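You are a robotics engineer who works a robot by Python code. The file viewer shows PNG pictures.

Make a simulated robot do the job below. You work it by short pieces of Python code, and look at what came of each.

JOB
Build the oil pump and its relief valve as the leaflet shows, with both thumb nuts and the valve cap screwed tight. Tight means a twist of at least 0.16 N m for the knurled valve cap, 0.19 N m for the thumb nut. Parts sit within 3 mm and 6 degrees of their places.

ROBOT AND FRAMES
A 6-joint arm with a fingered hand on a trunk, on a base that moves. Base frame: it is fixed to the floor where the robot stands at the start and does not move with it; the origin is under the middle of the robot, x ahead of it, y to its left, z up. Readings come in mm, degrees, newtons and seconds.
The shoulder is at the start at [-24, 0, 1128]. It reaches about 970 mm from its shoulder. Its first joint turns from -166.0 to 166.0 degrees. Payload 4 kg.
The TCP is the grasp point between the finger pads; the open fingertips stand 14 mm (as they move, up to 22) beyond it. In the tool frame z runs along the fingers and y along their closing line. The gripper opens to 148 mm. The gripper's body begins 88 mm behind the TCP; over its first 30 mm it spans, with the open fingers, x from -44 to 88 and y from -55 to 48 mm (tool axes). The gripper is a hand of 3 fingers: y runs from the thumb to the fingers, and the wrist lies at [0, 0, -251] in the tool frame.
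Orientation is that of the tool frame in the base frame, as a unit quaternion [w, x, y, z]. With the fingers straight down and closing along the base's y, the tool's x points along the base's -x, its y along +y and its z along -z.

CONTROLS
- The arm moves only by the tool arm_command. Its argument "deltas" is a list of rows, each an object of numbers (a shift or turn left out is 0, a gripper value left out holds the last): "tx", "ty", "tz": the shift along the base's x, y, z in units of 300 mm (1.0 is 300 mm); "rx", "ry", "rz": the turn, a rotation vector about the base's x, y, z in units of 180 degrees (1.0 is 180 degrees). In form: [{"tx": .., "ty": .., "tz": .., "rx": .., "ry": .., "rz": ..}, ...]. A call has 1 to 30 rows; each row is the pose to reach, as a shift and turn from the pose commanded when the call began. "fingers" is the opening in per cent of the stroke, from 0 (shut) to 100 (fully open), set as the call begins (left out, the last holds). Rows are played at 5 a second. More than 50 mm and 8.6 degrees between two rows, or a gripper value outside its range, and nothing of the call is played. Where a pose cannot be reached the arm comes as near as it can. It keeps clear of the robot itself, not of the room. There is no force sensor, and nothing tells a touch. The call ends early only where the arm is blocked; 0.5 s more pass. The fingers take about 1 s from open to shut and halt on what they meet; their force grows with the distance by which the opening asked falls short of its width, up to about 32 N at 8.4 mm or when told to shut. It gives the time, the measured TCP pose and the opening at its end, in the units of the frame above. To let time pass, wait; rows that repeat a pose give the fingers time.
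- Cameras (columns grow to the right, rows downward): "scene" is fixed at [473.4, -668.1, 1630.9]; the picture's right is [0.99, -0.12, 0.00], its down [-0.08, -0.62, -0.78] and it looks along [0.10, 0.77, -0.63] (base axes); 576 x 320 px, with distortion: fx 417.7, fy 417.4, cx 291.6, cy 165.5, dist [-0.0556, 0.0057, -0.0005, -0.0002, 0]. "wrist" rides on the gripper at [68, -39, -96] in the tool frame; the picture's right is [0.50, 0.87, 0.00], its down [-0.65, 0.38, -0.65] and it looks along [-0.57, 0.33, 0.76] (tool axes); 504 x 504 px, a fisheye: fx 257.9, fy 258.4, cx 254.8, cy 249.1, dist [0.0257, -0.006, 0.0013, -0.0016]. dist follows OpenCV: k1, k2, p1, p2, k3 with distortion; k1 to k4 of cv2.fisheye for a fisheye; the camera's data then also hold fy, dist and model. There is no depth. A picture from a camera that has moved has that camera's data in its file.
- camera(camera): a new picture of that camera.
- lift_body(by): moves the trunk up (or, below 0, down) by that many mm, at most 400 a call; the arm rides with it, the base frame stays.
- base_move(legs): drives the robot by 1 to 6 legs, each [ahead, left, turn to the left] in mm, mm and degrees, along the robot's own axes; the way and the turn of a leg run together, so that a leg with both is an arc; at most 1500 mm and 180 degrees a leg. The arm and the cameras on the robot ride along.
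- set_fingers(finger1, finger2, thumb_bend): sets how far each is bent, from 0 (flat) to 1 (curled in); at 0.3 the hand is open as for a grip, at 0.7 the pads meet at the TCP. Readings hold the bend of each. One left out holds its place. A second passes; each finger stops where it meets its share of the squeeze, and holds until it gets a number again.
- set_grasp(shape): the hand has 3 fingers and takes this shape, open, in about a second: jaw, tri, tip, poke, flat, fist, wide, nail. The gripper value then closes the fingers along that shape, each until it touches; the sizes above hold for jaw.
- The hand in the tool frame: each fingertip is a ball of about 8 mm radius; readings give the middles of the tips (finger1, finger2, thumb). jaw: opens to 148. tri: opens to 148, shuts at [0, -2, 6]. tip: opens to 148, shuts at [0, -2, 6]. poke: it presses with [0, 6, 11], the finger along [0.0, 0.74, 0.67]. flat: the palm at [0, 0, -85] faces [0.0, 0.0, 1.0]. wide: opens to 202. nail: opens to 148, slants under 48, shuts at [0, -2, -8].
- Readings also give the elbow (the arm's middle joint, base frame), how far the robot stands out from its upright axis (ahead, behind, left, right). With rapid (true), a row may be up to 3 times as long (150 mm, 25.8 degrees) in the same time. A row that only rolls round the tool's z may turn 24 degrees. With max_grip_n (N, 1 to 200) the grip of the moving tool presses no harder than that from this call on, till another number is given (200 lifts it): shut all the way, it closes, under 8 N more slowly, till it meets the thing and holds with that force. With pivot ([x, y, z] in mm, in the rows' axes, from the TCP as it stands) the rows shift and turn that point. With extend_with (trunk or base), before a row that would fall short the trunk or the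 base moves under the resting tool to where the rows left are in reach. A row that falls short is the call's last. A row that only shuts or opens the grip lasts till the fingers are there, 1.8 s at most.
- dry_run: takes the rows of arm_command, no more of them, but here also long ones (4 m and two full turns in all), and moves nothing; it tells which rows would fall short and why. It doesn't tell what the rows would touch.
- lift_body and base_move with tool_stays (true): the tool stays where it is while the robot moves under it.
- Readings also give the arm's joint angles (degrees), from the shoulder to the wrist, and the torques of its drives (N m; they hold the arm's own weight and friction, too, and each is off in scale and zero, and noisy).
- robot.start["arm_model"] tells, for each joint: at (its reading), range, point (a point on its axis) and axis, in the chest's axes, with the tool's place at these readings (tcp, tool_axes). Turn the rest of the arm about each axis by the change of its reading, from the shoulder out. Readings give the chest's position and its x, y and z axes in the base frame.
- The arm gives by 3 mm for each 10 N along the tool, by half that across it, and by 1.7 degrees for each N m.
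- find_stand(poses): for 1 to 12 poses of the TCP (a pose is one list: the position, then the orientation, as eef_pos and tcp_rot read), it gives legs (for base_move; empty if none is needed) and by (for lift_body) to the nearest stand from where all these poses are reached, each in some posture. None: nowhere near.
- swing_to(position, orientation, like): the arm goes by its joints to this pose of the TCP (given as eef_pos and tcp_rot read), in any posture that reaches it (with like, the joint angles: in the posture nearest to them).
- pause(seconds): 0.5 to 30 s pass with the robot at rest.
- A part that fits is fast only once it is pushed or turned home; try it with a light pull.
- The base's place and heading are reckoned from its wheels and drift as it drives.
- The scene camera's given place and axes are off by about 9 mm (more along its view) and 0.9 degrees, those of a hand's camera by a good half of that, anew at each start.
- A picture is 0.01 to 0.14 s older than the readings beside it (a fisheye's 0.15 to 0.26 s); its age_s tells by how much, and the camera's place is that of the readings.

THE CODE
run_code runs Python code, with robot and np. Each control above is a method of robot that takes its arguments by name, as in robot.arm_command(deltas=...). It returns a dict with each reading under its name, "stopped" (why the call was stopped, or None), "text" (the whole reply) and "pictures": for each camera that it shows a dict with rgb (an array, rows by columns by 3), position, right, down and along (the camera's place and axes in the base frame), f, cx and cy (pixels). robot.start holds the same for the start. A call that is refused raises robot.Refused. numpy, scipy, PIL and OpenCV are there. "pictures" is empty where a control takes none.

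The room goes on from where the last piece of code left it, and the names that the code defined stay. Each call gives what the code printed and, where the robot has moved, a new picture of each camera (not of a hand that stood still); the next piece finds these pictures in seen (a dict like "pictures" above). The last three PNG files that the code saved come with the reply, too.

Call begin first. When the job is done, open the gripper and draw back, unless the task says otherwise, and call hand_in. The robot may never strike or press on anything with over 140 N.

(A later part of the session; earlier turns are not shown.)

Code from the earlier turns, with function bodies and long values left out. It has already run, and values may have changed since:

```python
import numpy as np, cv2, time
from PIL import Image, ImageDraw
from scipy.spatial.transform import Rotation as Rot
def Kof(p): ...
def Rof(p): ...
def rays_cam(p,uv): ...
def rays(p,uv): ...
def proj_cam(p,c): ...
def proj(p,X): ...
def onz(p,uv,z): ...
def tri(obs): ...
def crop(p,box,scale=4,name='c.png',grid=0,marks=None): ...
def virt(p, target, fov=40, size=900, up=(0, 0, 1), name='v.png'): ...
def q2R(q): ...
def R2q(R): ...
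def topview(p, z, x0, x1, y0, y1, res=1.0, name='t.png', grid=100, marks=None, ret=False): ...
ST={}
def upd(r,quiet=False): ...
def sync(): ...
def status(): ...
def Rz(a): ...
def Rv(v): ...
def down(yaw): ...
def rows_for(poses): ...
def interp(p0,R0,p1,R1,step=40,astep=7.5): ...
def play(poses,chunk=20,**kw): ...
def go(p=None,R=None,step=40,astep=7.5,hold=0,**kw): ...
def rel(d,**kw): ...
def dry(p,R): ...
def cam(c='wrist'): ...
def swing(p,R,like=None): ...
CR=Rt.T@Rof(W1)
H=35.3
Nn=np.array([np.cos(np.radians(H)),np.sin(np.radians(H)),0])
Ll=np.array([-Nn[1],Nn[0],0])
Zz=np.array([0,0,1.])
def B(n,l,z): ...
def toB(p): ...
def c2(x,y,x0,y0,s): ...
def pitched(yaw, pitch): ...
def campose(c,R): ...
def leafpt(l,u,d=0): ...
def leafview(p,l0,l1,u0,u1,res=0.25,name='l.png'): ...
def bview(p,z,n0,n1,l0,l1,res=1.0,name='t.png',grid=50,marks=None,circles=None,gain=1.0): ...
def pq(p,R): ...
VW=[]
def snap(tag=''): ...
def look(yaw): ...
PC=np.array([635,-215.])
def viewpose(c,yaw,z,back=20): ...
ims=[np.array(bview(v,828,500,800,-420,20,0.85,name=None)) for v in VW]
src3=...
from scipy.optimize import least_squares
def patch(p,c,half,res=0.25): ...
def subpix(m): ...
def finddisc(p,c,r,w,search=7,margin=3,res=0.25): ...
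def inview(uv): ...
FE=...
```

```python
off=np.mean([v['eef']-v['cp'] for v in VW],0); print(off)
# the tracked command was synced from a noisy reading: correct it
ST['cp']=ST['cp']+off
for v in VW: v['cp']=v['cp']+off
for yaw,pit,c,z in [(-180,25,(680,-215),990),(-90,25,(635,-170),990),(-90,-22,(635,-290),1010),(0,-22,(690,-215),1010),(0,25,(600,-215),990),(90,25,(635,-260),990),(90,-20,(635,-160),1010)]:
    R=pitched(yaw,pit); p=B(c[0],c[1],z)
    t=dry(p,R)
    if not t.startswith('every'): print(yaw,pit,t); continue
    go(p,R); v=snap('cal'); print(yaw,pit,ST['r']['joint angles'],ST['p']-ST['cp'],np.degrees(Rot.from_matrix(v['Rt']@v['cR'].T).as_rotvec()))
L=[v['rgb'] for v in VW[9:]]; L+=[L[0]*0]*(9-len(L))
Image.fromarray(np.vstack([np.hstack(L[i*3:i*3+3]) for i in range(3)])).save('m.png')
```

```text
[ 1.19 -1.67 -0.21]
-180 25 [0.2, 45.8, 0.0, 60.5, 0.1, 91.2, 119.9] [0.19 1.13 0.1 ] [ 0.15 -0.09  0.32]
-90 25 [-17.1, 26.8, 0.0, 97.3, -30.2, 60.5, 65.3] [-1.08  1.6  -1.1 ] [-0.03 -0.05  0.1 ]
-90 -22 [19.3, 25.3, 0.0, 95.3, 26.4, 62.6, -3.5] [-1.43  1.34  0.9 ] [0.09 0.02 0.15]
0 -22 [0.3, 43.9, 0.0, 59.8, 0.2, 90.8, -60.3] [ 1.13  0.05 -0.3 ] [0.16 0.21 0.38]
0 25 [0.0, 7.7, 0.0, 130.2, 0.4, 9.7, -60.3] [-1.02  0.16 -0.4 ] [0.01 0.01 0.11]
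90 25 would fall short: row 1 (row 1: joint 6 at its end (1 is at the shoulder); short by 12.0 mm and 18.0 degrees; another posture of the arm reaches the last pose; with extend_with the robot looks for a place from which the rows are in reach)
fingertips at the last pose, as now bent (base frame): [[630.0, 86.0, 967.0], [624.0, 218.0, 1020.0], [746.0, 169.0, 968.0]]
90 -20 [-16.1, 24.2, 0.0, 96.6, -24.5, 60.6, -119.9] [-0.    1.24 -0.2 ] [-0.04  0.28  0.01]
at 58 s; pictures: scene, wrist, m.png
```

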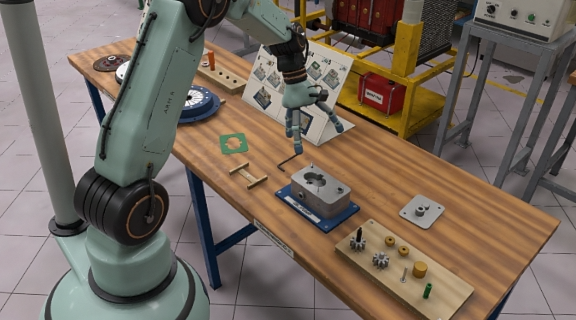

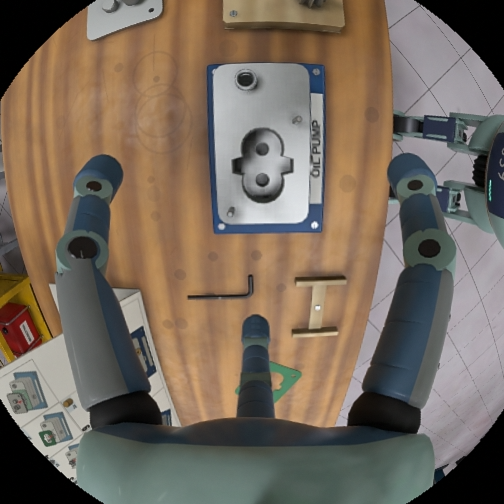

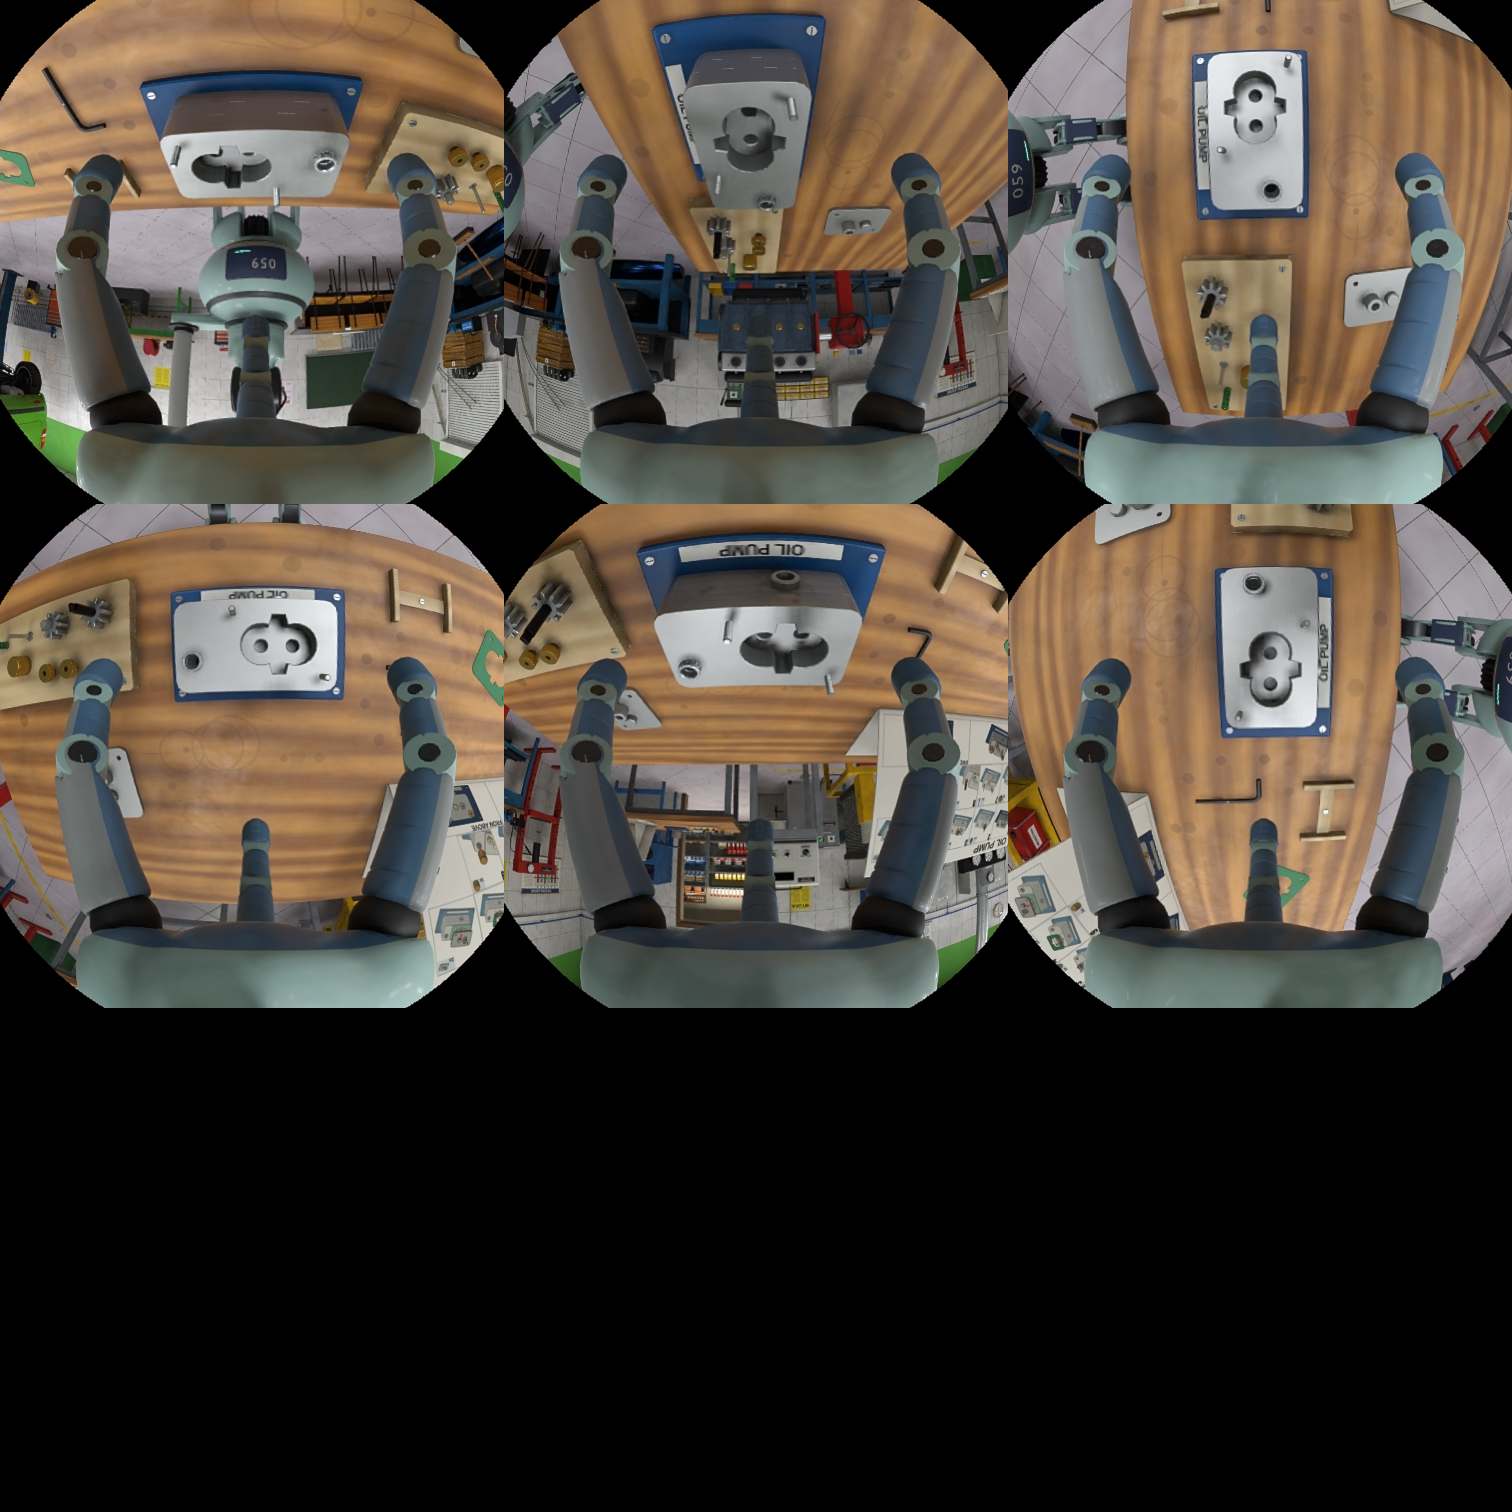

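```python
def orth(M):
    u,s,vt=np.linalg.svd(M); return u@vt
CRn=orth(np.mean([v['Rt'].T@Rof(v) for v in VW],0)); CPn=np.mean([v['Rt'].T@(v['position']-v['eef']) for v in VW],0); print(CRn,CPn)
a=np.radians(40.85); CRn=np.stack([[.5,np.sqrt(3)/2,0],[-np.cos(a)*np.sqrt(3)/2,np.cos(a)*.5,-np.sin(a)],[-np.sin(a)*np.sqrt(3)/2,np.sin(a)*.5,np.cos(a)]],1); CPn=np.array([68,-39.25,-96.3]); print(CRn)
for v in VW:
    v['pos0']=v['position'].copy(); v['R0']=orth(Rof(v))
def toolpose(v):
    Rc=v['R0']@CRn.T; pc=v['pos0']-Rc@CPn
    Rm=orth(Rc+v['Rt']); return (pc+v['eef'])/2,Rm
HE=np.zeros(6)
def setcam(v,p,R,he=None):
    he=HE if he is None else he
    Rc=R@CRn@Rv(he[3:]); v['position']=p+R@(CPn+he[:3]); v['right'],v['down'],v['along']=Rc.T; v['tp']=p; v['tR']=R
def collect(views,FE,search,thr=0.85):
    obs=[]
    for k,(c,r,w) in FE.items():
        for i,v in enumerate(views):
            if not inview(proj(v,B(*c))[0]): continue
            q,uv,sc=finddisc(v,c,r,w,search)
            if sc>(thr if k[0]!='k' else 0.72): obs.append((i,k,uv))
    return obs
def BA(views,FE,obs,fixhe=False,sp=0.5,sr=0.12):
    keys=[k for k in FE if sum(o[1]==k for o in obs)>=3]; obs=[o for o in obs if o[1] in keys]
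    TP=[toolpose(v) for v in views]; nv=len(views)
    byv=[[o for o in obs if o[0]==i] for i in range(nv)]
    idx=[[keys.index(o[1]) for o in b] for b in byv]; UV=[np.array([o[2] for o in b]) for b in byv]
    def unpack(x): return x[:6],x[6:6+6*nv].reshape(-1,6),x[6+6*nv:].reshape(-1,3)
    def f(x):
        he,dv,X=unpack(x); XB=X@np.stack([Nn,Ll,Zz]); res=[]
        for i,v in enumerate(views):
            setcam(v,TP[i][0]+dv[i,:3],Rv(dv[i,3:])@TP[i][1],he)
            if len(idx[i]): res.append(((proj(v,XB[idx[i]])-UV[i])/0.2).ravel())
        res+= [(dv[:,:3]/sp).ravel(),(dv[:,3:]/sr).ravel(),(he-HE)/1e-3 if fixhe else he/np.array([5,5,5,1,1,1])]
        return np.concatenate(res)
    x0=np.r_[HE,np.zeros(6*nv),np.array([FE[k][0] for k in keys],float).ravel()]
    s=least_squares(f,x0,loss='soft_l1',f_scale=2.0); r=f(s.x); he,dv,X=unpack(s.x)
    sd=np.sqrt(np.diag(np.linalg.inv(s.jac.T@s.jac)))
    n=2*len(obs); print('obs',len(obs),'rms px',np.sqrt(np.mean(r[:n]**2))*0.2,'max',np.abs(r[:n]).max()*.2,'he',he,'sd',sd[:6])
    return he,dv,dict(zip(keys,X))
FE['ch']=([767,-402,820],3.3,[-1,-1,-1]); FE['k5']=([754,-306,816],3,[-1,0,0]); FE['k1']=([688,-77,816],7,[-1,0,0]); FE['hs']=([544,2,823],4.3,[-1,0,1])
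for it,srch in enumerate((10,4,3)):
    obs=collect(VW,FE,srch); HE,dv,X=BA(VW,FE,obs)
    for k in X: FE[k]=(X[k],)+FE[k][1:]
for k in X: print(k,X[k],sum(o[1]==k for o in obs))
for v,d in zip(VW,dv):
    Rc=v['R0']@CRn.T; pc=v['pos0']-Rc@CPn
    print('eef',v['eef']-v['tp'],'cam',pc-v['tp'],'cmd',v['cp']-v['tp'],'| rot eef',np.degrees(Rot.from_matrix(v['Rt']@v['tR'].T).as_rotvec()),'cam',np.degrees(Rot.from_matrix(Rc@v['tR'].T).as_rotvec()),'cmd',np.degrees(Rot.from_matrix(v['cR']@v['tR'].T).as_rotvec()))
```

```text
[[ 0.5  -0.66 -0.57]
 [ 0.87  0.38  0.33]
 [-0.   -0.65  0.76]] [ 67.6  -39.   -96.52]
[[ 0.5  -0.66 -0.57]
 [ 0.87  0.38  0.33]
 [ 0.   -0.65  0.76]]
obs 107 rms px 0.14011019675606615 max 1.2512950332488515 he [ 6.33 -2.57 -2.04 -0.52 -0.36  0.27] sd [0.56 0.42 1.67 0.06 0.14 0.16]
obs 112 rms px 0.14767542480887746 max 1.2916483406729924 he [ 6.39 -2.5  -1.95 -0.53 -0.41  0.33] sd [0.55 0.41 1.65 0.06 0.13 0.14]
obs 112 rms px 0.14784682683985673 max 1.2893826009377563 he [ 6.39 -2.5  -1.95 -0.53 -0.41  0.34] sd [0.55 0.41 1.65 0.06 0.13 0.14]
b1 [ 562.79 -121.02  833.67] 12
b2 [ 565.14 -303.66  833.8 ] 9
b3 [ 675.63 -119.58  833.68] 8
b4 [ 678.09 -302.28  833.21] 6
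hs [545.45   4.55 825.14] 6
ts [ 658.07 -375.4   840.79] 11
ch [ 762.38 -406.17  826.25] 12
k1 [691.42 -74.8  820.47] 14
k5 [ 753.22 -306.38  819.78] 14
o1 [ 627.52 -178.12  867.21] 12
o2 [ 627.83 -209.73  866.93] 8
eef [-0.43  0.28  0.25] cam [-0.   -0.08 -0.48] cmd [-0.15  0.78  0.74] | rot eef [ 0.03 -0.06  0.05] cam [-0.03 -0.02  0.07] cmd [ 0.04 -0.17  0.08]
eef [-0.19  0.41 -0.26] cam [ 0.36 -0.53  0.35] cmd [-0.12  0.21 -0.07] | rot eef [ 0.12  0.05 -0.13] cam [-0.04  0.12  0.01] cmd [ 0.12 -0.2   0.27]
eef [-0.21  0.33 -0.23] cam [ 0.65  0.11 -0.09] cmd [-0.53 -0.07 -0.14] | rot eef [ 0.   -0.    0.02] cam [ 0.04  0.09 -0.03] cmd [-0.08  0.08 -0.27]
eef [-0.75  0.43 -0.12] cam [ 1.03 -1.02  0.72] cmd [-0.28  1.23 -0.33] | rot eef [-0.05 -0.04  0.12] cam [-0.1   0.02  0.  ] cmd [-0.17  0.19  0.03]
eef [-0.57  0.27  0.12] cam [ 0.39 -0.46  0.07] cmd [-1.09  0.27 -0.59] | rot eef [ 0.01 -0.04  0.05] cam [ 0.09  0.08 -0.04] cmd [ 0.16  0.03 -0.28]
eef [-0.23  0.44 -0.25] cam [ 0.31 -0.08 -0.18] cmd [-0.45 -0.06 -0.06] | rot eef [ 0.14 -0.   -0.06] cam [ 0.05 -0.06 -0.05] cmd [ 0.23 -0.24 -0.02]
eef [-0.87 -0.06 -1.52] cam [ 1.29 -1.12  0.06] cmd [-0.5   0.14 -0.93] | rot eef [-0.02  0.04  0.1 ] cam [-0.14  0.01  0.13] cmd [ 0.14 -0.02  0.09]
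eef [-0.04 -0.57  0.16] cam [0.31 0.04 0.44] cmd [-0.06  0.23  0.15] | rot eef [-0.04 -0.02  0.04] cam [-0.04 -0.06  0.03] cmd [ 0.08 -0.13 -0.16]
eef [-0.68  0.62  0.24] cam [ 1.17 -0.45 -0.33] cmd [-0.8  -0.58 -0.37] | rot eef [ 0.03 -0.02 -0.05] cam [ 0.01 -0.03  0.01] cmd [ 0.15 -0.13 -0.25]
eef [-0.52  0.49  0.85] cam [ 0.12 -0.83  0.67] cmd [-0.71 -0.64  0.75] | rot eef [ 0.02 -0.04  0.04] cam [ 0.06  0.07 -0.05] cmd [-0.12  0.05 -0.29]
eef [-0.91  1.3  -1.66] cam [ 0.46 -0.78  0.11] cmd [ 0.18 -0.31 -0.56] | rot eef [-0.   -0.02 -0.03] cam [ 0.05  0.03 -0.04] cmd [ 0.03  0.03 -0.13]
eef [-1.1   0.67  0.14] cam [ 0.53 -0.36  0.07] cmd [ 0.33 -0.67 -0.76] | rot eef [0.05 0.07 0.02] cam [-0.03 -0.04 -0.05] cmd [-0.04  0.05 -0.12]
eef [-0.8   0.5  -0.06] cam [ 0.89 -0.52  0.12] cmd [-1.92  0.45  0.24] | rot eef [-0.06 -0.09  0.14] cam [-0.05 -0.16  0.02] cmd [-0.22 -0.3  -0.24]
eef [-0.98 -0.03  0.23] cam [0.75 0.28 1.03] cmd [ 0.04 -0.19  0.63] | rot eef [-0.07  0.   -0.12] cam [-0.08  0.12  0.07] cmd [-0.08 -0.01 -0.23]
eef [ 0.28  1.1  -0.1 ] cam [-0.28 -0.51 -0.44] cmd [ 0.29 -0.14  0.1 ] | rot eef [ 0.09  0.08 -0.11] cam [ 0.01 -0.03 -0.09] cmd [ 0.13 -0.21 -0.11]
at 58 s; pictures: none, as the robot has not moved
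```

```python
def zscan(views,c,half,zs,res=0.5):
    out=[]
    for z in zs:
        P=[]
        for v in views:
            g=patch(v,[c[0],c[1],z],half,res)[0].mean(2); g=cv2.GaussianBlur(g,(0,0),1)
            gx=cv2.Sobel(g,cv2.CV_32F,1,0); gy=cv2.Sobel(g,cv2.CV_32F,0,1); m=np.sqrt(np.hypot(gx,gy)); m-=m.mean(); P.append(m/np.linalg.norm(m))
        out.append(np.linalg.norm(np.mean(P,0)))
    return np.array(out)
zs=np.arange(880,905,1.); s=zscan(VW,[627,-205],60,zs); print(dict(zip(zs,np.round(s,3))))
ZT=zs[np.argmax(s)]
ims=[np.array(bview(v,ZT,570,690,-305,-120,0.15,name=None,grid=0)).astype(float) for v in VW]
def addgrid(a,n0,n1,l0,l1,res,grid,name,circles=None):
    im=Image.fromarray(np.clip(a,0,255).astype(np.uint8)); d=ImageDraw.Draw(im)
    for x in np.arange(np.ceil(n0/grid)*grid,n1,grid):
        r=(n1-x)/res; d.line([0,r,12,r],fill=(255,255,0)); d.text((14,r-5),'%d'%x,fill=(255,255,0))
        for y in np.arange(np.ceil(l0/grid)*grid,l1,grid):
            c=(l1-y)/res; d.line([c-2,r,c+2,r],fill=(0,255,255)); d.line([c,r-2,c,r+2],fill=(0,255,255))
    for y in np.arange(np.ceil(l0/grid)*grid,l1,grid):
        c=(l1-y)/res; d.line([c,0,c,12],fill=(255,255,0)); d.text((c+2,12),'%d'%y,fill=(255,255,0))
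    for m in circles or []:
        c=(l1-m[1])/res; r=(n1-m[0])/res; q=m[2]/res; d.ellipse([c-q,r-q,c+q,r+q],outline=(255,0,0))
    if name: im.save(name)
    return im
addgrid(np.mean(ims,0),570,690,-305,-120,0.15,10,'t.png')
```

```text
{np.float64(880.0): np.float32(0.5), np.float64(881.0): np.float32(0.512), np.float64(882.0): np.float32(0.527), np.float64(883.0): np.float32(0.548), np.float64(884.0): np.float32(0.575), np.float64(885.0): np.float32(0.608), np.float64(886.0): np.float32(0.647), np.float64(887.0): np.float32(0.693), np.float64(888.0): np.float32(0.741), np.float64(889.0): np.float32(0.776), np.float64(890.0): np.float32(0.77), np.float64(891.0): np.float32(0.731), np.float64(892.0): np.float32(0.686), np.float64(893.0): np.float32(0.649), np.float64(894.0): np.float32(0.617), np.float64(895.0): np.float32(0.591), np.float64(896.0): np.float32(0.569), np.float64(897.0): np.float32(0.55), np.float64(898.0): np.float32(0.534), np.float64(899.0): np.float32(0.522), np.float64(900.0): np.float32(0.511), np.float64(901.0): np.float32(0.498), np.float64(902.0): np.float32(0.486), np.float64(903.0): np.float32(0.474), np.float64(904.0): np.float32(0.462)}
at 58 s; pictures: t.png
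```

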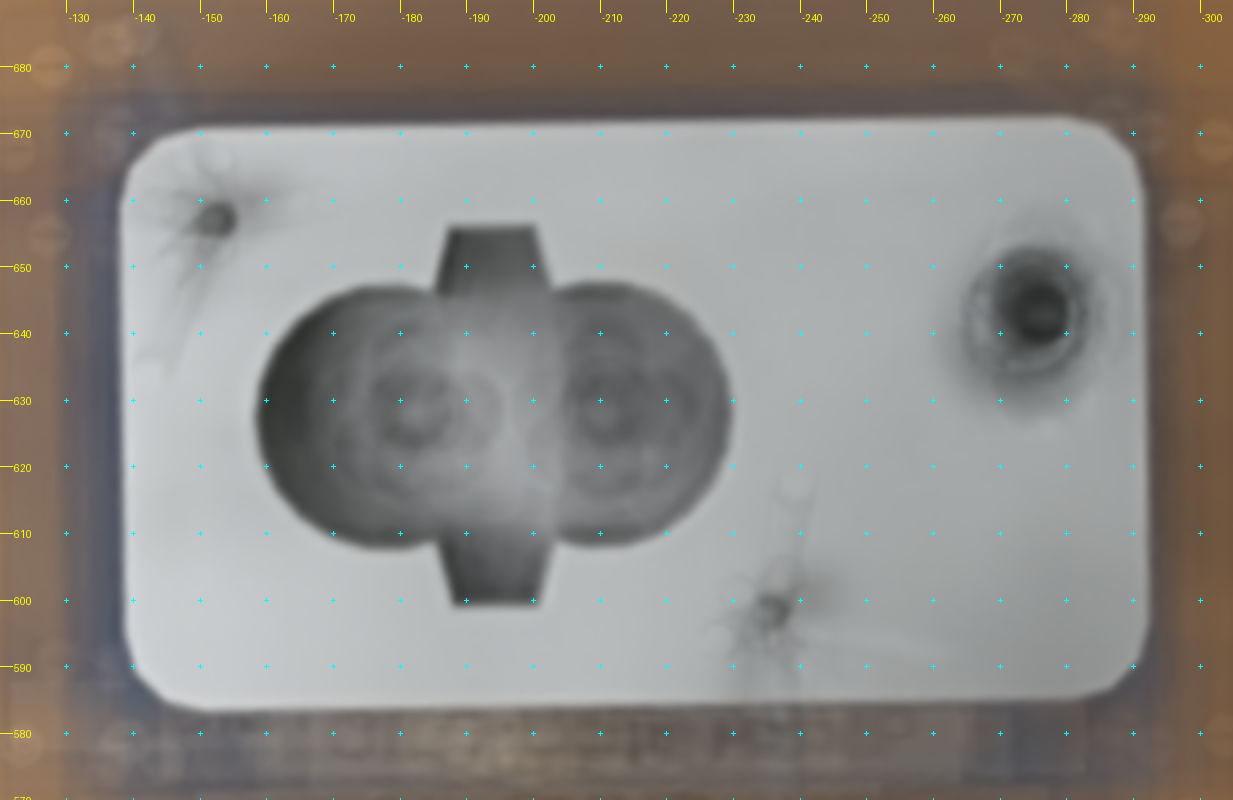

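```python
def snap2(tag=''):
    v=snap(tag); v['pos0']=v['position'].copy(); v['R0']=orth(Rof(v)); p,R=toolpose(v); setcam(v,p,R); return v
def mosaic(L,cols=3,name='m.png'):
    L=[np.array(x['rgb'] if isinstance(x,dict) else x) for x in L]; L+=[L[0]*0]*((-len(L))%cols)
    Image.fromarray(np.vstack([np.hstack(L[i:i+cols]) for i in range(0,len(L),cols)])).save(name)
go(B(635,-200,1010),look(45))
TV=[]
for yaw,pit,c,z in [(0,0,(600,-440),970),(0,0,(600,-560),970),(-60,0,(600,-520),970),(-90,0,(610,-450),970),(-150,0,(610,-480),970),(-180,0,(620,-560),970),(-180,25,(640,-490),960),(0,20,(570,-490),960),(90,0,(610,-520),970)]:
    R=pitched(yaw,pit); p=B(c[0],c[1],z)
    if yaw==0 and pit==20: go(B(610,-490,980),look(-90))
    t=dry(p,R)
    if not t.startswith('every'): print(yaw,pit,t); continue
    go(p,R); v=snap2('tray'); TV.append(v); print(yaw,pit,ST['r']['joint angles'],v['tp']-ST['cp'])
mosaic(TV)
```

```text
0 0 [26.5, 25.9, 0.0, 99.2, 4.5, 48.1, -89.1] [ 0.39  2.1  -0.11]
0 0 [37.5, 34.7, 0.0, 84.3, 5.6, 55.0, -100.4] [-1.53  0.31  0.24]
-60 0 [34.1, 31.6, 0.0, 89.5, 5.0, 52.9, -36.8] [ 0.8  -0.98 -0.47]
-90 0 [27.1, 27.8, 0.0, 95.8, 4.5, 49.8, 0.3] [1.44 0.16 0.69]
-150 0 [30.0, 29.8, 0.0, 92.4, 4.9, 51.5, 57.6] [0.72 0.94 0.58]
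-180 0 [36.4, 37.3, 0.0, 79.1, 5.2, 57.7, 81.4] [ 0.78 -0.58  0.37]
-180 25 [24.7, 51.9, 0.0, 54.8, -7.2, 89.6, 96.6] [-0.27  0.7   0.51]
0 20 [39.0, 21.0, 0.0, 115.3, 39.3, 27.2, -131.5] [ 0.38  0.85 -0.44]
90 0 would fall short: row 1 (row 1: joint 6 at its end (1 is at the shoulder); short by 10.0 mm and 18.0 degrees; the last pose is in reach with the trunk moved by -200.0 mm; with extend_with the robot looks for a place from which the rows are in reach)
fingertips at the last pose, as now bent (base frame): [[764.0, -145.0, 964.0], [750.0, -4.0, 964.0], [880.0, -63.0, 964.0]]
at 81 s; pictures: scene, wrist, m.png
```

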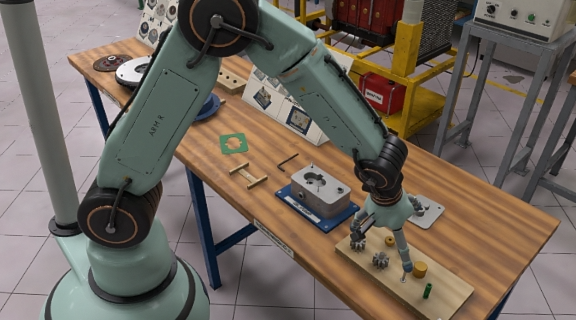

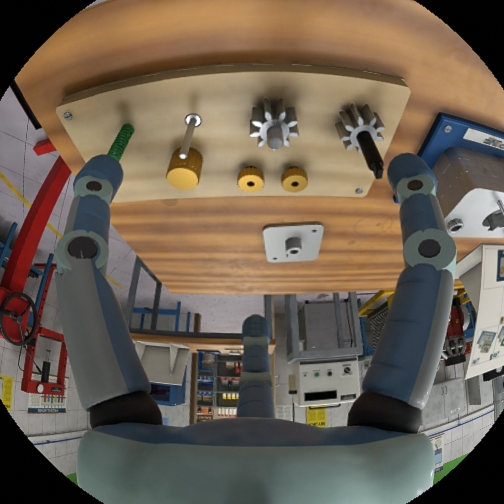

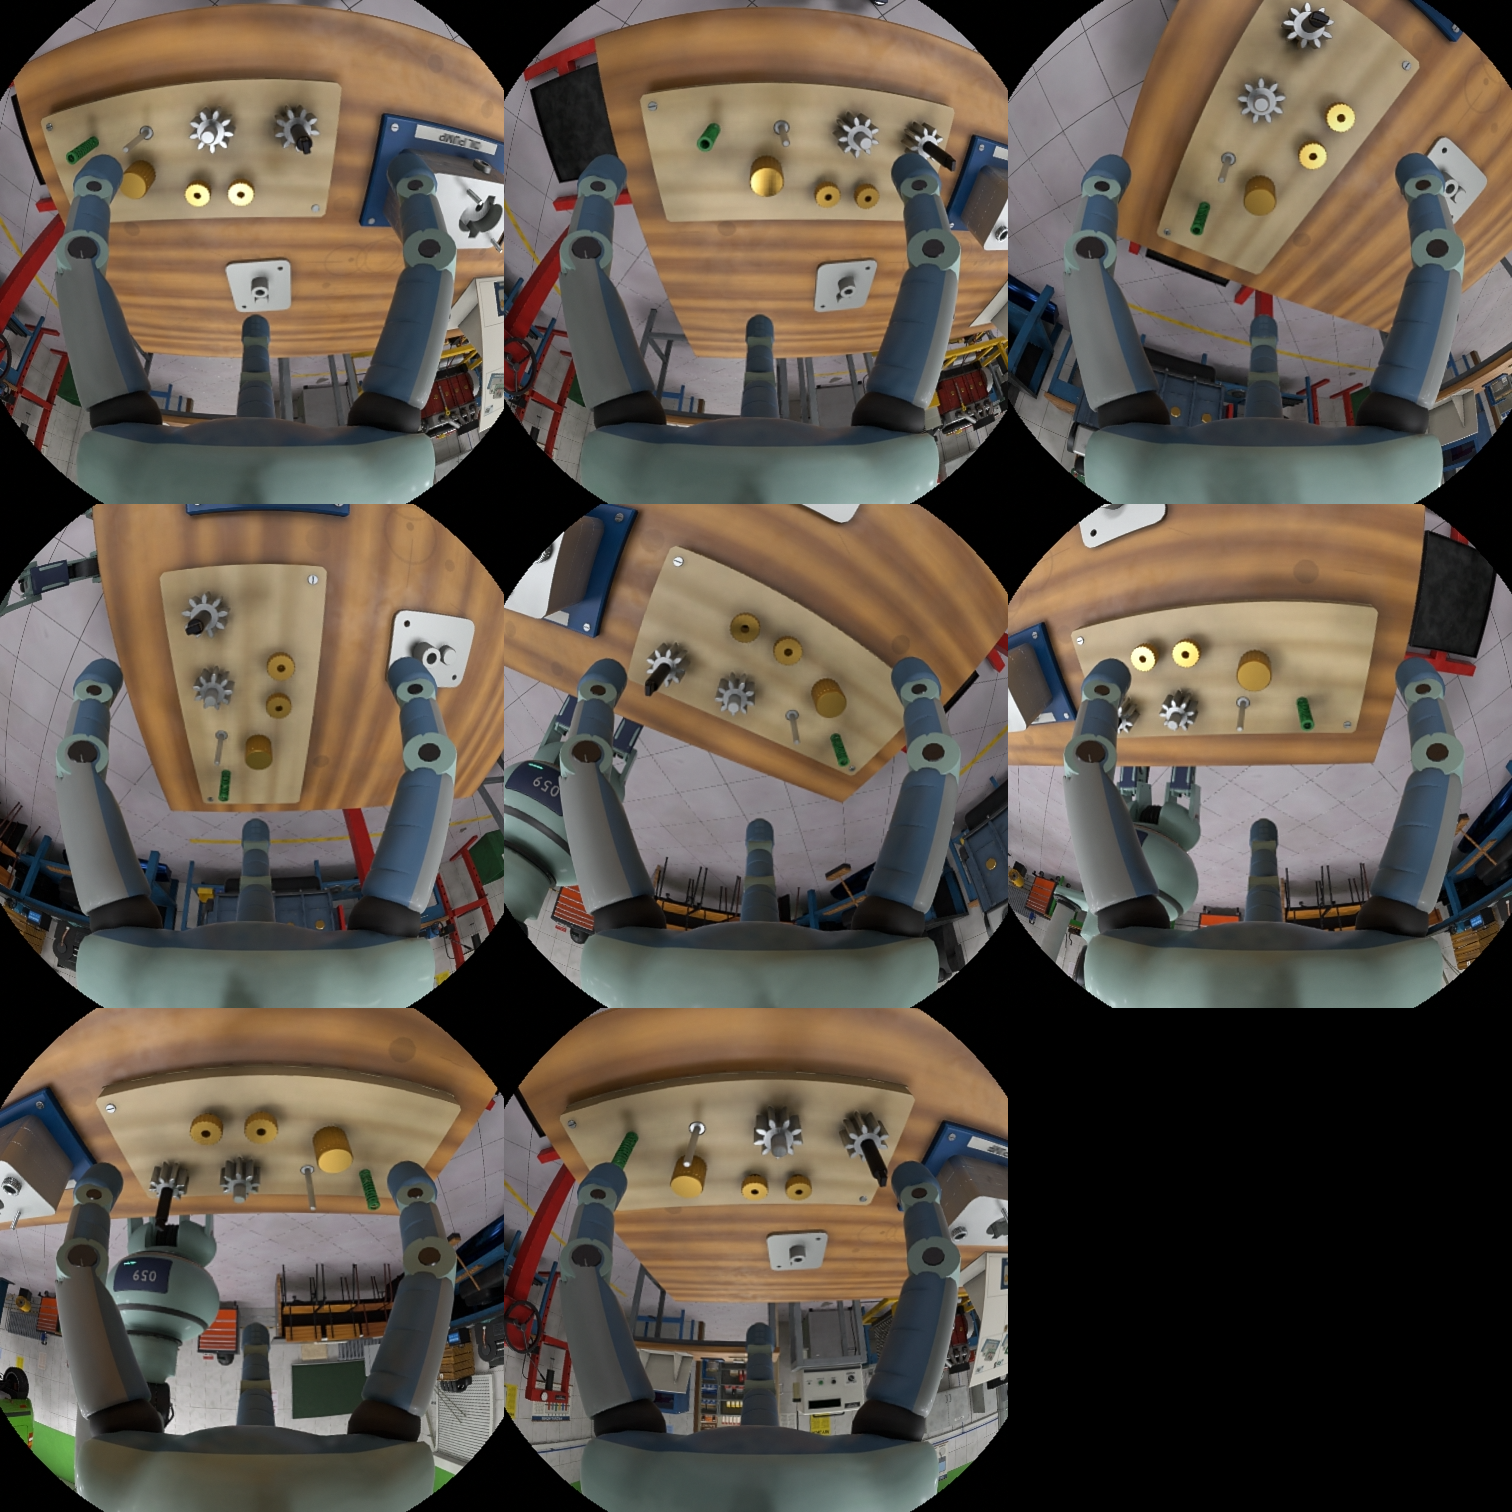

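```python
print(zscan(TV,[583,-470],22,np.arange(850,870,2.)))
ims=[bview(v,858,540,690,-660,-360,0.4,name=None,grid=20) for v in TV]
mosaic(ims,2)
```

```text
[0.65 0.66 0.66 0.68 0.7  0.74 0.73 0.64 0.58 0.53]
at 81 s; pictures: m.png
```

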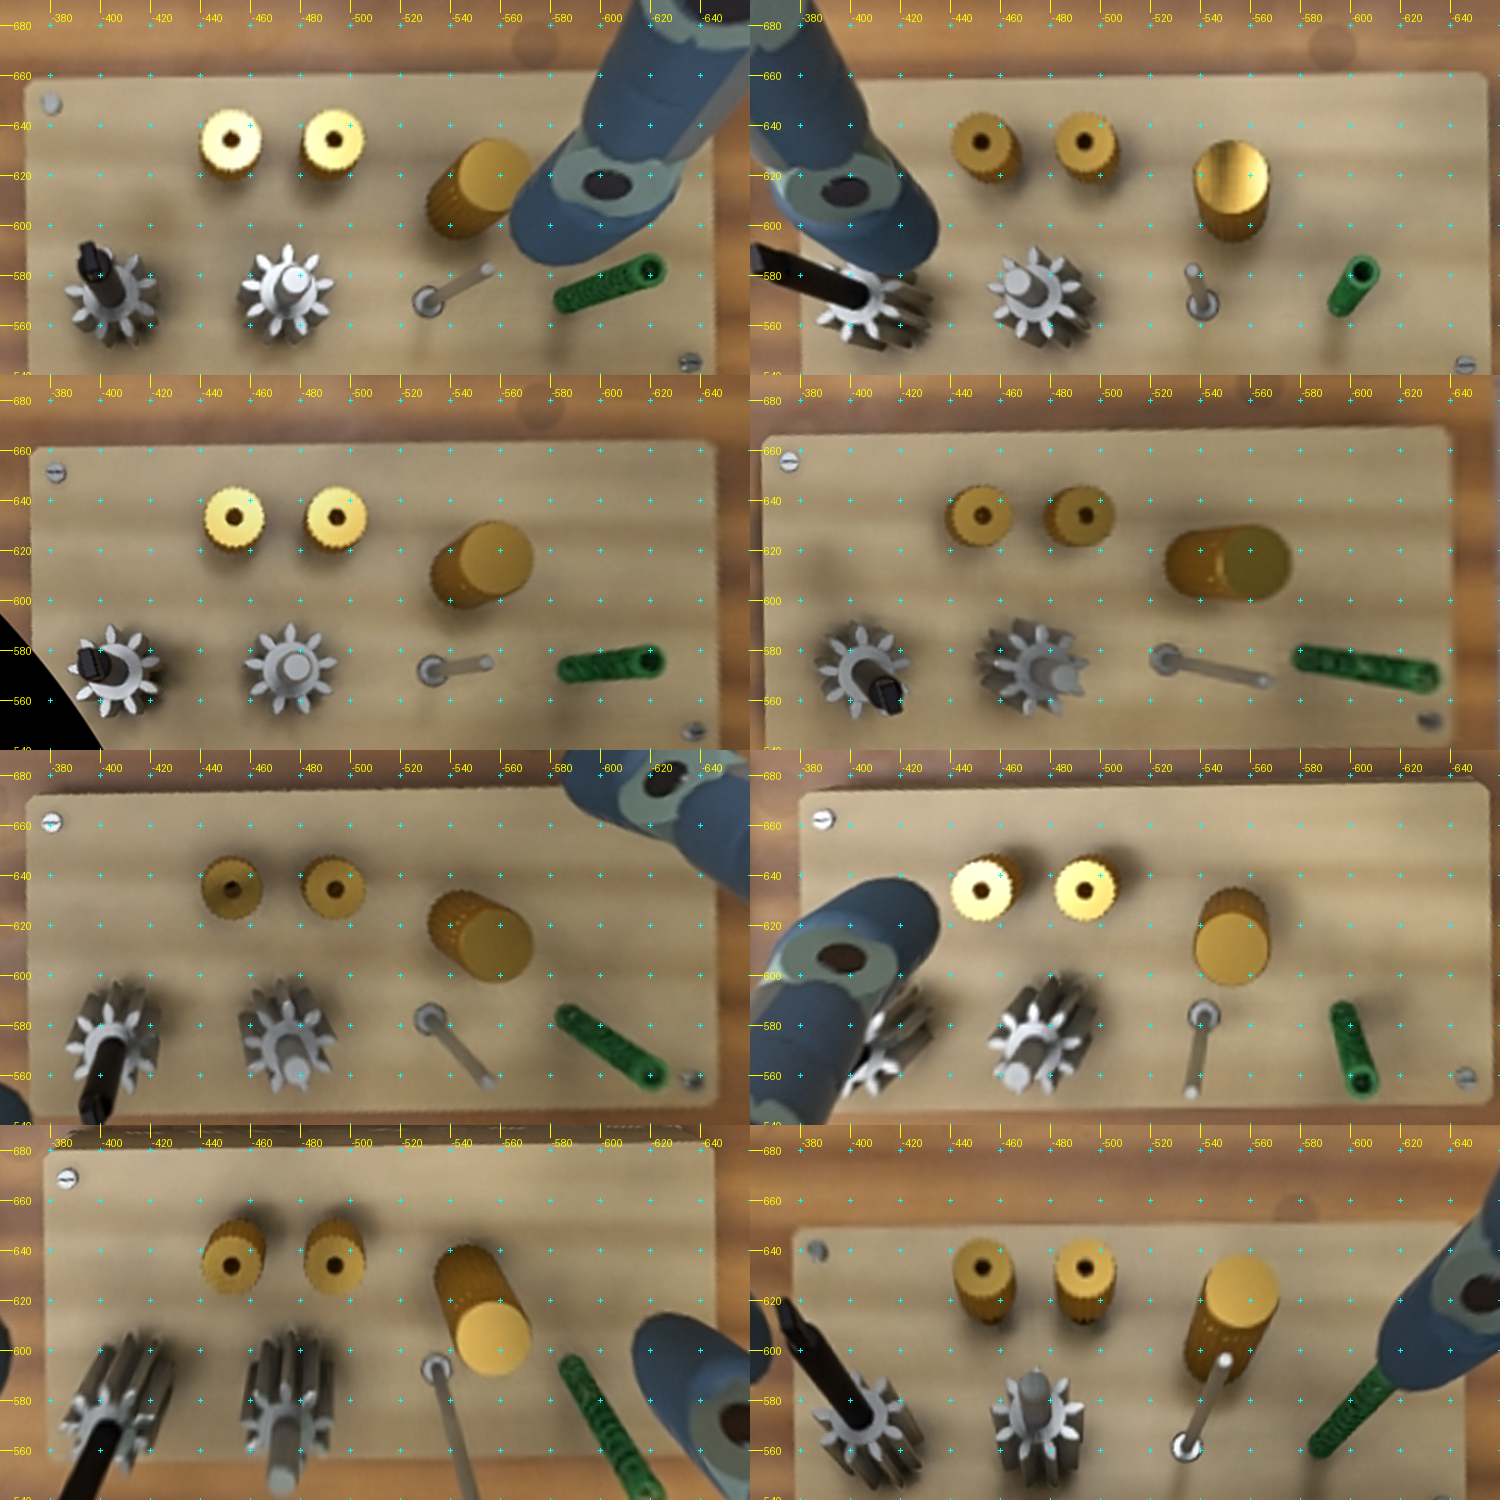

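```python
FE['ts2']=([553,-640,841],4.3,[-1,0,1]); FE['n1']=([634,-452.5,858],3.2,[-1,-1,0]); FE['n2']=([634,-493.5,858],3.2,[-1,-1,0]); FE['ch2']=([848,-452,826],3.3,[-1,-1,-1]); FE['k7']=([690,-585,820],9.5,[-1,0,0])
ALLV=VW
for it,srch in enumerate((8,3)):
    obs=collect(VW,FE,srch); HE,dv,X=BA(VW,FE,obs)
    for k in X: FE[k]=(X[k],)+FE[k][1:]
for k in X: print(k,X[k],sum(o[1]==k for o in obs))
def mpt(i,x,y): # mosaic pixel -> view i pixel
    x-=750*(i%2); y-=375*(i//2); return TV[i],proj(TV[i],B(690-y*.4,-360-x*.4,858))[0]
for nm,L in dict(idler_top=[(0,294,280),(1,1016,282),(2,297,666),(3,1070,679),(4,297,1072),(5,1016,1077),(6,281,1481)],
   plunger_top=[(0,487,269),(1,1192,271),(2,486,662),(3,1265,680),(4,489,1082),(5,1191,1092),(7,1225,1359)],
   plunger_base=[(0,428,301),(1,1203,304),(2,432,670),(3,1165,659),(4,430,1019),(5,1204,1016),(6,436,1368),(7,1186,1446)],
   spring_top=[(0,651,269),(1,1362,271),(2,650,661),(4,652,1076),(5,1362,1082)],
   spring_base=[(0,566,301),(1,1340,304),(2,570,670),(3,1303,659),(4,568,1018),(5,1342,1014),(6,572,1368),(7,1321,1446)],
   cap_top=[(0,496,175),(1,1232,177),(2,497,557),(3,1256,563),(4,497,946),(5,1232,949),(6,494,1338),(7,1242,1290)],
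   drive_top=[(0,90,256),(2,90,663),(3,889,698),(4,95,1112)]).items():
    Xx,e=tri([mpt(*a) for a in L]); print(nm,toB(Xx),e)
```

```text
obs 183 rms px 0.12929508346670146 max 1.365702029529075 he [ 6.6  -2.78 -2.22 -0.56 -0.32  0.2 ] sd [0.21 0.19 0.6  0.04 0.05 0.05]
obs 183 rms px 0.12818309320083762 max 1.3787026401441835 he [ 6.6  -2.78 -2.22 -0.56 -0.32  0.2 ] sd [0.21 0.19 0.6  0.04 0.05 0.05]
b1 [ 562.41 -121.17  833.61] 12
b2 [ 565.36 -304.1   833.71] 14
b3 [ 675.46 -119.36  833.61] 8
b4 [ 678.52 -302.32  833.22] 9
hs [544.61   4.59 825.  ] 6
ts [ 658.68 -375.58  840.95] 18
ch [ 763.09 -405.86  826.62] 18
k1 [691.13 -74.42 820.34] 14
k5 [ 753.68 -306.1   820.05] 18
o1 [ 627.43 -178.12  867.17] 12
o2 [ 627.85 -209.79  866.92] 8
n1 [ 633.66 -452.5   857.65] 18
n2 [ 633.85 -493.81  857.57] 17
ch2 [ 851.08 -457.17  826.45] 11
idler_top [ 572.28 -475.08  876.95] [1.05, 0.91, 0.75, 1.56, 0.07, 0.16, 0.95]
plunger_top [ 573.32 -539.9   885.31] [0.42, 0.63, 0.48, 0.28, 0.65, 0.3, 0.07]
plunger_base [ 573.43 -539.71  840.02] [1.0, 0.32, 0.55, 0.06, 0.37, 0.3, 0.17, 0.42]
spring_top [ 574.07 -599.72  882.13] [0.64, 0.35, 0.5, 0.13, 0.24]
spring_base [ 573.6  -599.8   839.77] [0.89, 0.66, 0.62, 0.23, 0.46, 0.23, 0.53, 0.41]
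cap_top [ 614.69 -553.2   867.6 ] [0.59, 0.32, 0.45, 0.14, 0.28, 0.07, 0.25, 0.4]
drive_top [ 572.03 -405.41  900.04] [1.33, 0.75, 1.13, 1.0]
at 81 s; pictures: none, as the robot has not moved
```

```python
go(B(600,-405,1000),look(0))
def fing(pct,**kw):
    r=upd(robot.arm_command(deltas=[{}],fingers=float(pct),**kw)); return r
def wid(mm,**kw): return fing(mm/148.1*100,**kw)
FV={}
for sh in ('tri','tip','nail'):
    upd(robot.set_grasp(shape=sh))
    for w in (60,40,24,12,0):
        r=wid(w); r=upd(robot.pause(seconds=0.5)); print(sh,w,r['grip_width'],r['bend'],r['fingertips']); FV[sh,w]=snap2('f')
mosaic([FV[sh,w] for sh in ('tri','tip','nail') for w in (40,12,0)])
```

```text
tri 60 58.5 [0.54, 0.54, 0.54] [[33.3, 19.0, 6.1], [-32.9, 19.5, 5.9], [0.1, -38.1, 5.6]]
tri 40 40.7 [0.6, 0.59, 0.59] [[23.7, 14.1, 5.9], [-23.9, 14.0, 5.6], [-0.5, -28.5, 6.3]]
tri 24 23.7 [0.64, 0.64, 0.63] [[17.3, 10.9, 5.7], [-16.7, 9.8, 6.5], [-0.5, -19.5, 5.9]]
tri 12 11.2 [0.67, 0.67, 0.67] [[11.3, 6.2, 6.4], [-11.8, 7.7, 6.1], [0.4, -14.3, 6.1]]
tri 0 0.4 [0.71, 0.71, 0.7] [[4.5, 2.8, 5.8], [-5.4, 2.7, 4.9], [-0.2, -5.5, 4.6]]
tip 60 58.7 [0.54, 0.54, 0.54] [[33.8, 19.1, 6.2], [-33.2, 18.9, 5.9], [-0.1, -38.5, 5.5]]
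tip 40 40.9 [0.59, 0.59, 0.59] [[24.3, 14.3, 5.5], [-24.4, 14.5, 4.9], [-0.1, -27.8, 5.5]]
tip 24 22.0 [0.63, 0.64, 0.64] [[17.4, 9.4, 6.6], [-16.8, 9.4, 6.4], [0.2, -19.9, 5.5]]
tip 12 11.5 [0.67, 0.67, 0.67] [[12.5, 7.4, 6.2], [-12.8, 7.2, 6.2], [0.1, -14.1, 5.4]]
tip 0 0.0 [0.71, 0.71, 0.7] [[4.6, 4.5, 5.5], [-4.4, 3.6, 5.0], [-0.3, -5.1, 4.6]]
nail 60 59.3 [0.56, 0.56, 0.46] [[32.2, 19.6, -1.2], [-31.1, 18.6, -0.9], [-0.6, -38.0, -1.2]]
nail 40 39.6 [0.63, 0.63, 0.52] [[25.1, 14.8, -7.6], [-24.0, 13.7, -7.9], [-0.5, -28.0, -7.8]]
nail 24 22.6 [0.69, 0.69, 0.57] [[16.7, 10.2, -7.9], [-17.6, 10.1, -8.5], [-0.1, -19.7, -7.5]]
nail 12 11.8 [0.72, 0.72, 0.6] [[11.7, 6.7, -8.1], [-12.0, 7.1, -7.5], [-0.4, -13.9, -7.3]]
nail 0 0.1 [0.75, 0.75, 0.84] [[4.7, 4.2, -8.2], [-4.3, 3.4, -9.4], [-0.3, -5.1, -9.5]]
at 122 s; pictures: scene, wrist, m.png
```

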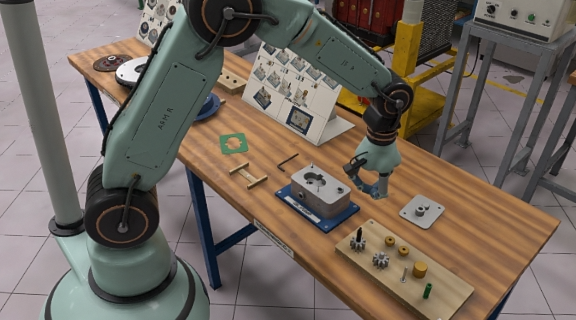

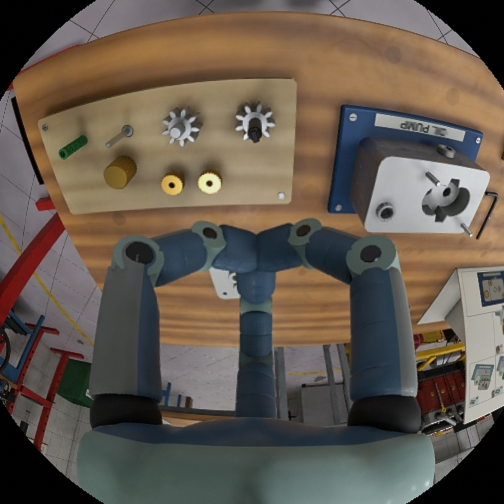

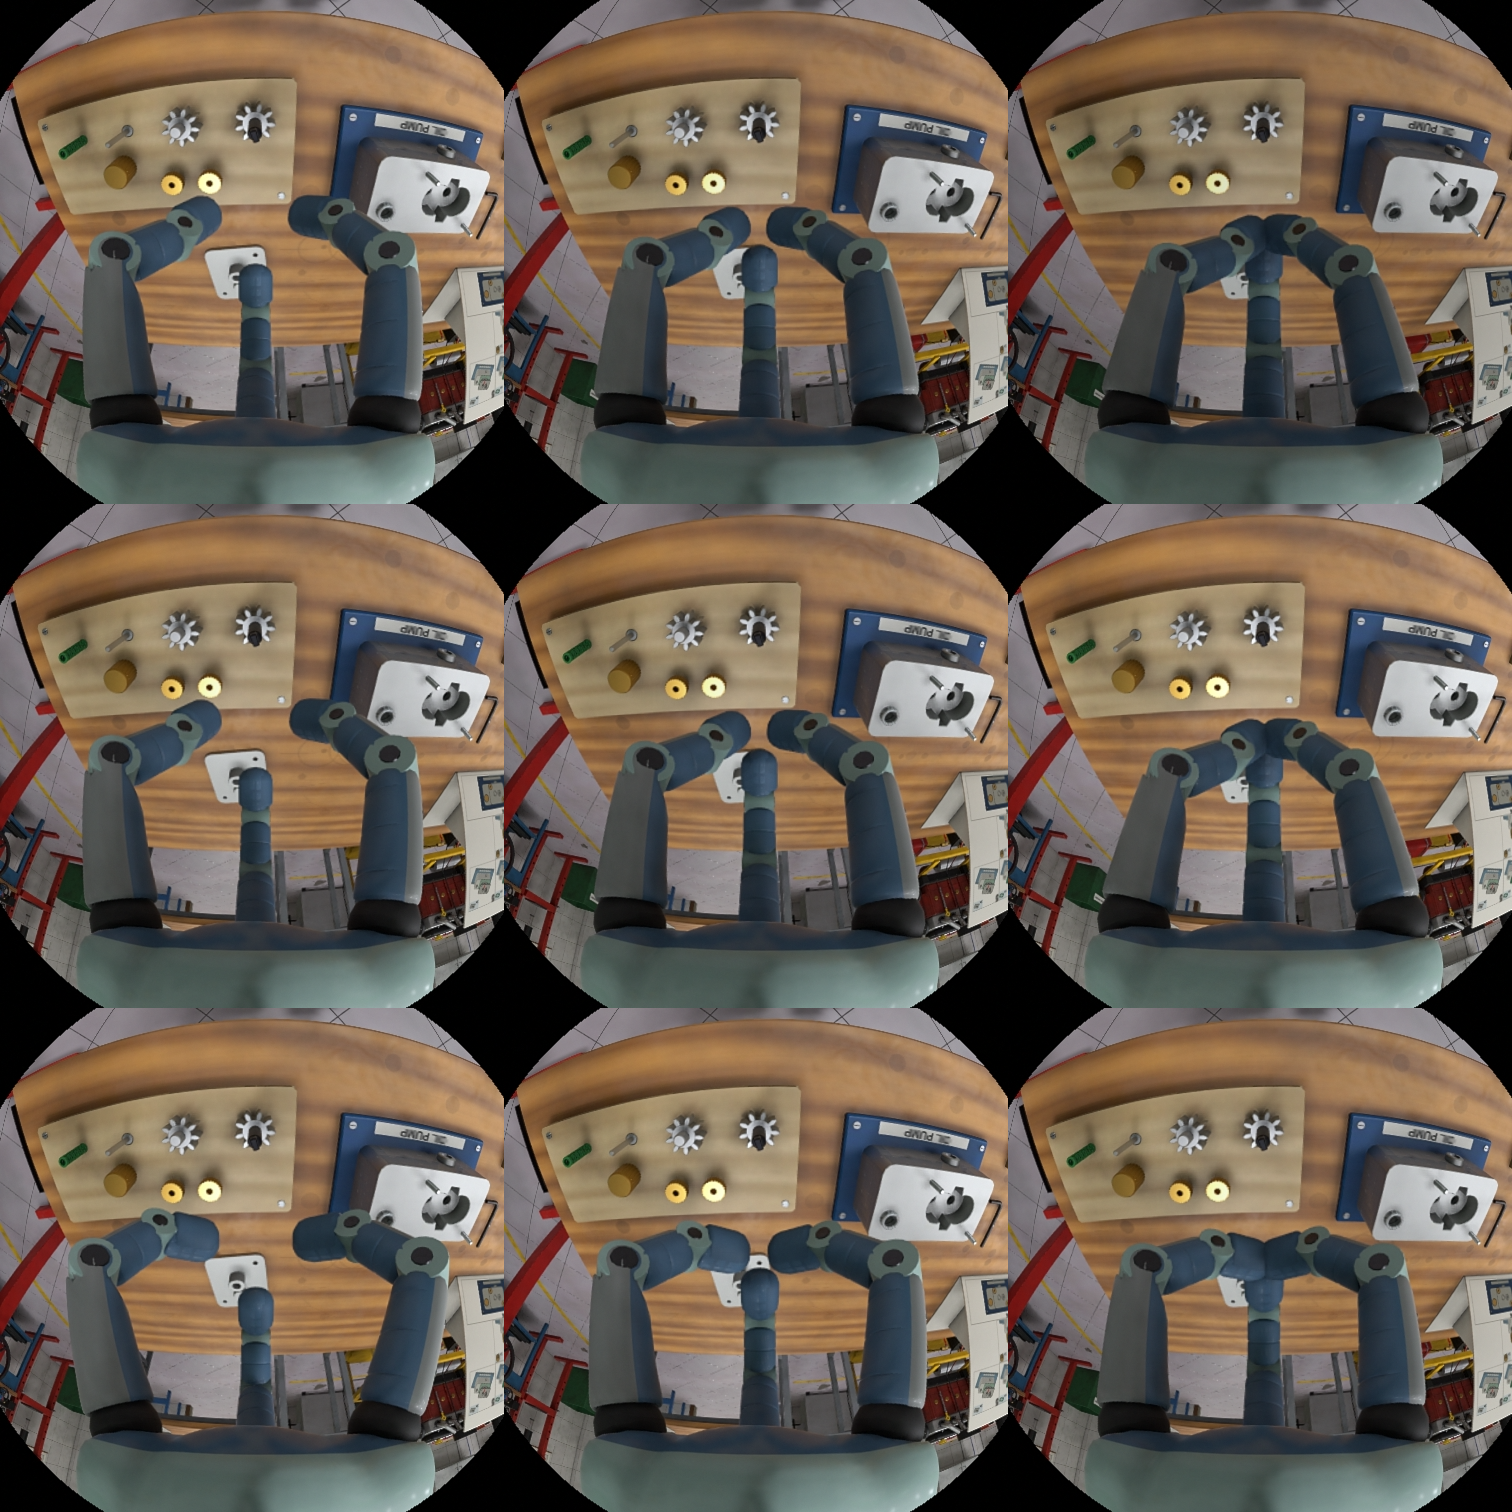

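```python
def toolcam(v):
    d=dict(v); Rc=CRn@Rv(HE[3:]); d['position']=CPn+HE[:3]; d['right'],d['down'],d['along']=Rc.T; return d
def sphere_pts(c,r,o,n=40):
    d=np.array(c)-o; D=np.linalg.norm(d); d/=D; a=np.cross(d,[0.3,1,0.1]); a/=np.linalg.norm(a); b=np.cross(d,a)
    t=np.linspace(0,2*np.pi,n,endpoint=False)
    return np.array(c)+r*(np.outer(np.cos(t),a)+np.outer(np.sin(t),b))
def circ(c,r,n=40):
    t=np.linspace(0,2*np.pi,n,endpoint=False); return np.array(c,float)+r*np.c_[np.cos(t),np.sin(t),0*t]
L=[]
for key,rad,z in [(('tri',40),28,6),(('tri',12),14,6),(('nail',40),28,-8),(('nail',12),14,-8)]:
    v=toolcam(FV[key]); M=[]
    for a in (30,150,270):
        c=[rad*np.cos(np.radians(a)),rad*np.sin(np.radians(a)),z]; M.append(proj(v,sphere_pts(c,8,v['position'])))
    L.append(crop(v,(90,170,420,330),4,None,marks=np.vstack(M)))
mosaic(L[:2],1,'c.png'); mosaic(L[2:],1,'d.png')
```

```text
at 122 s; pictures: c.png, d.png
```

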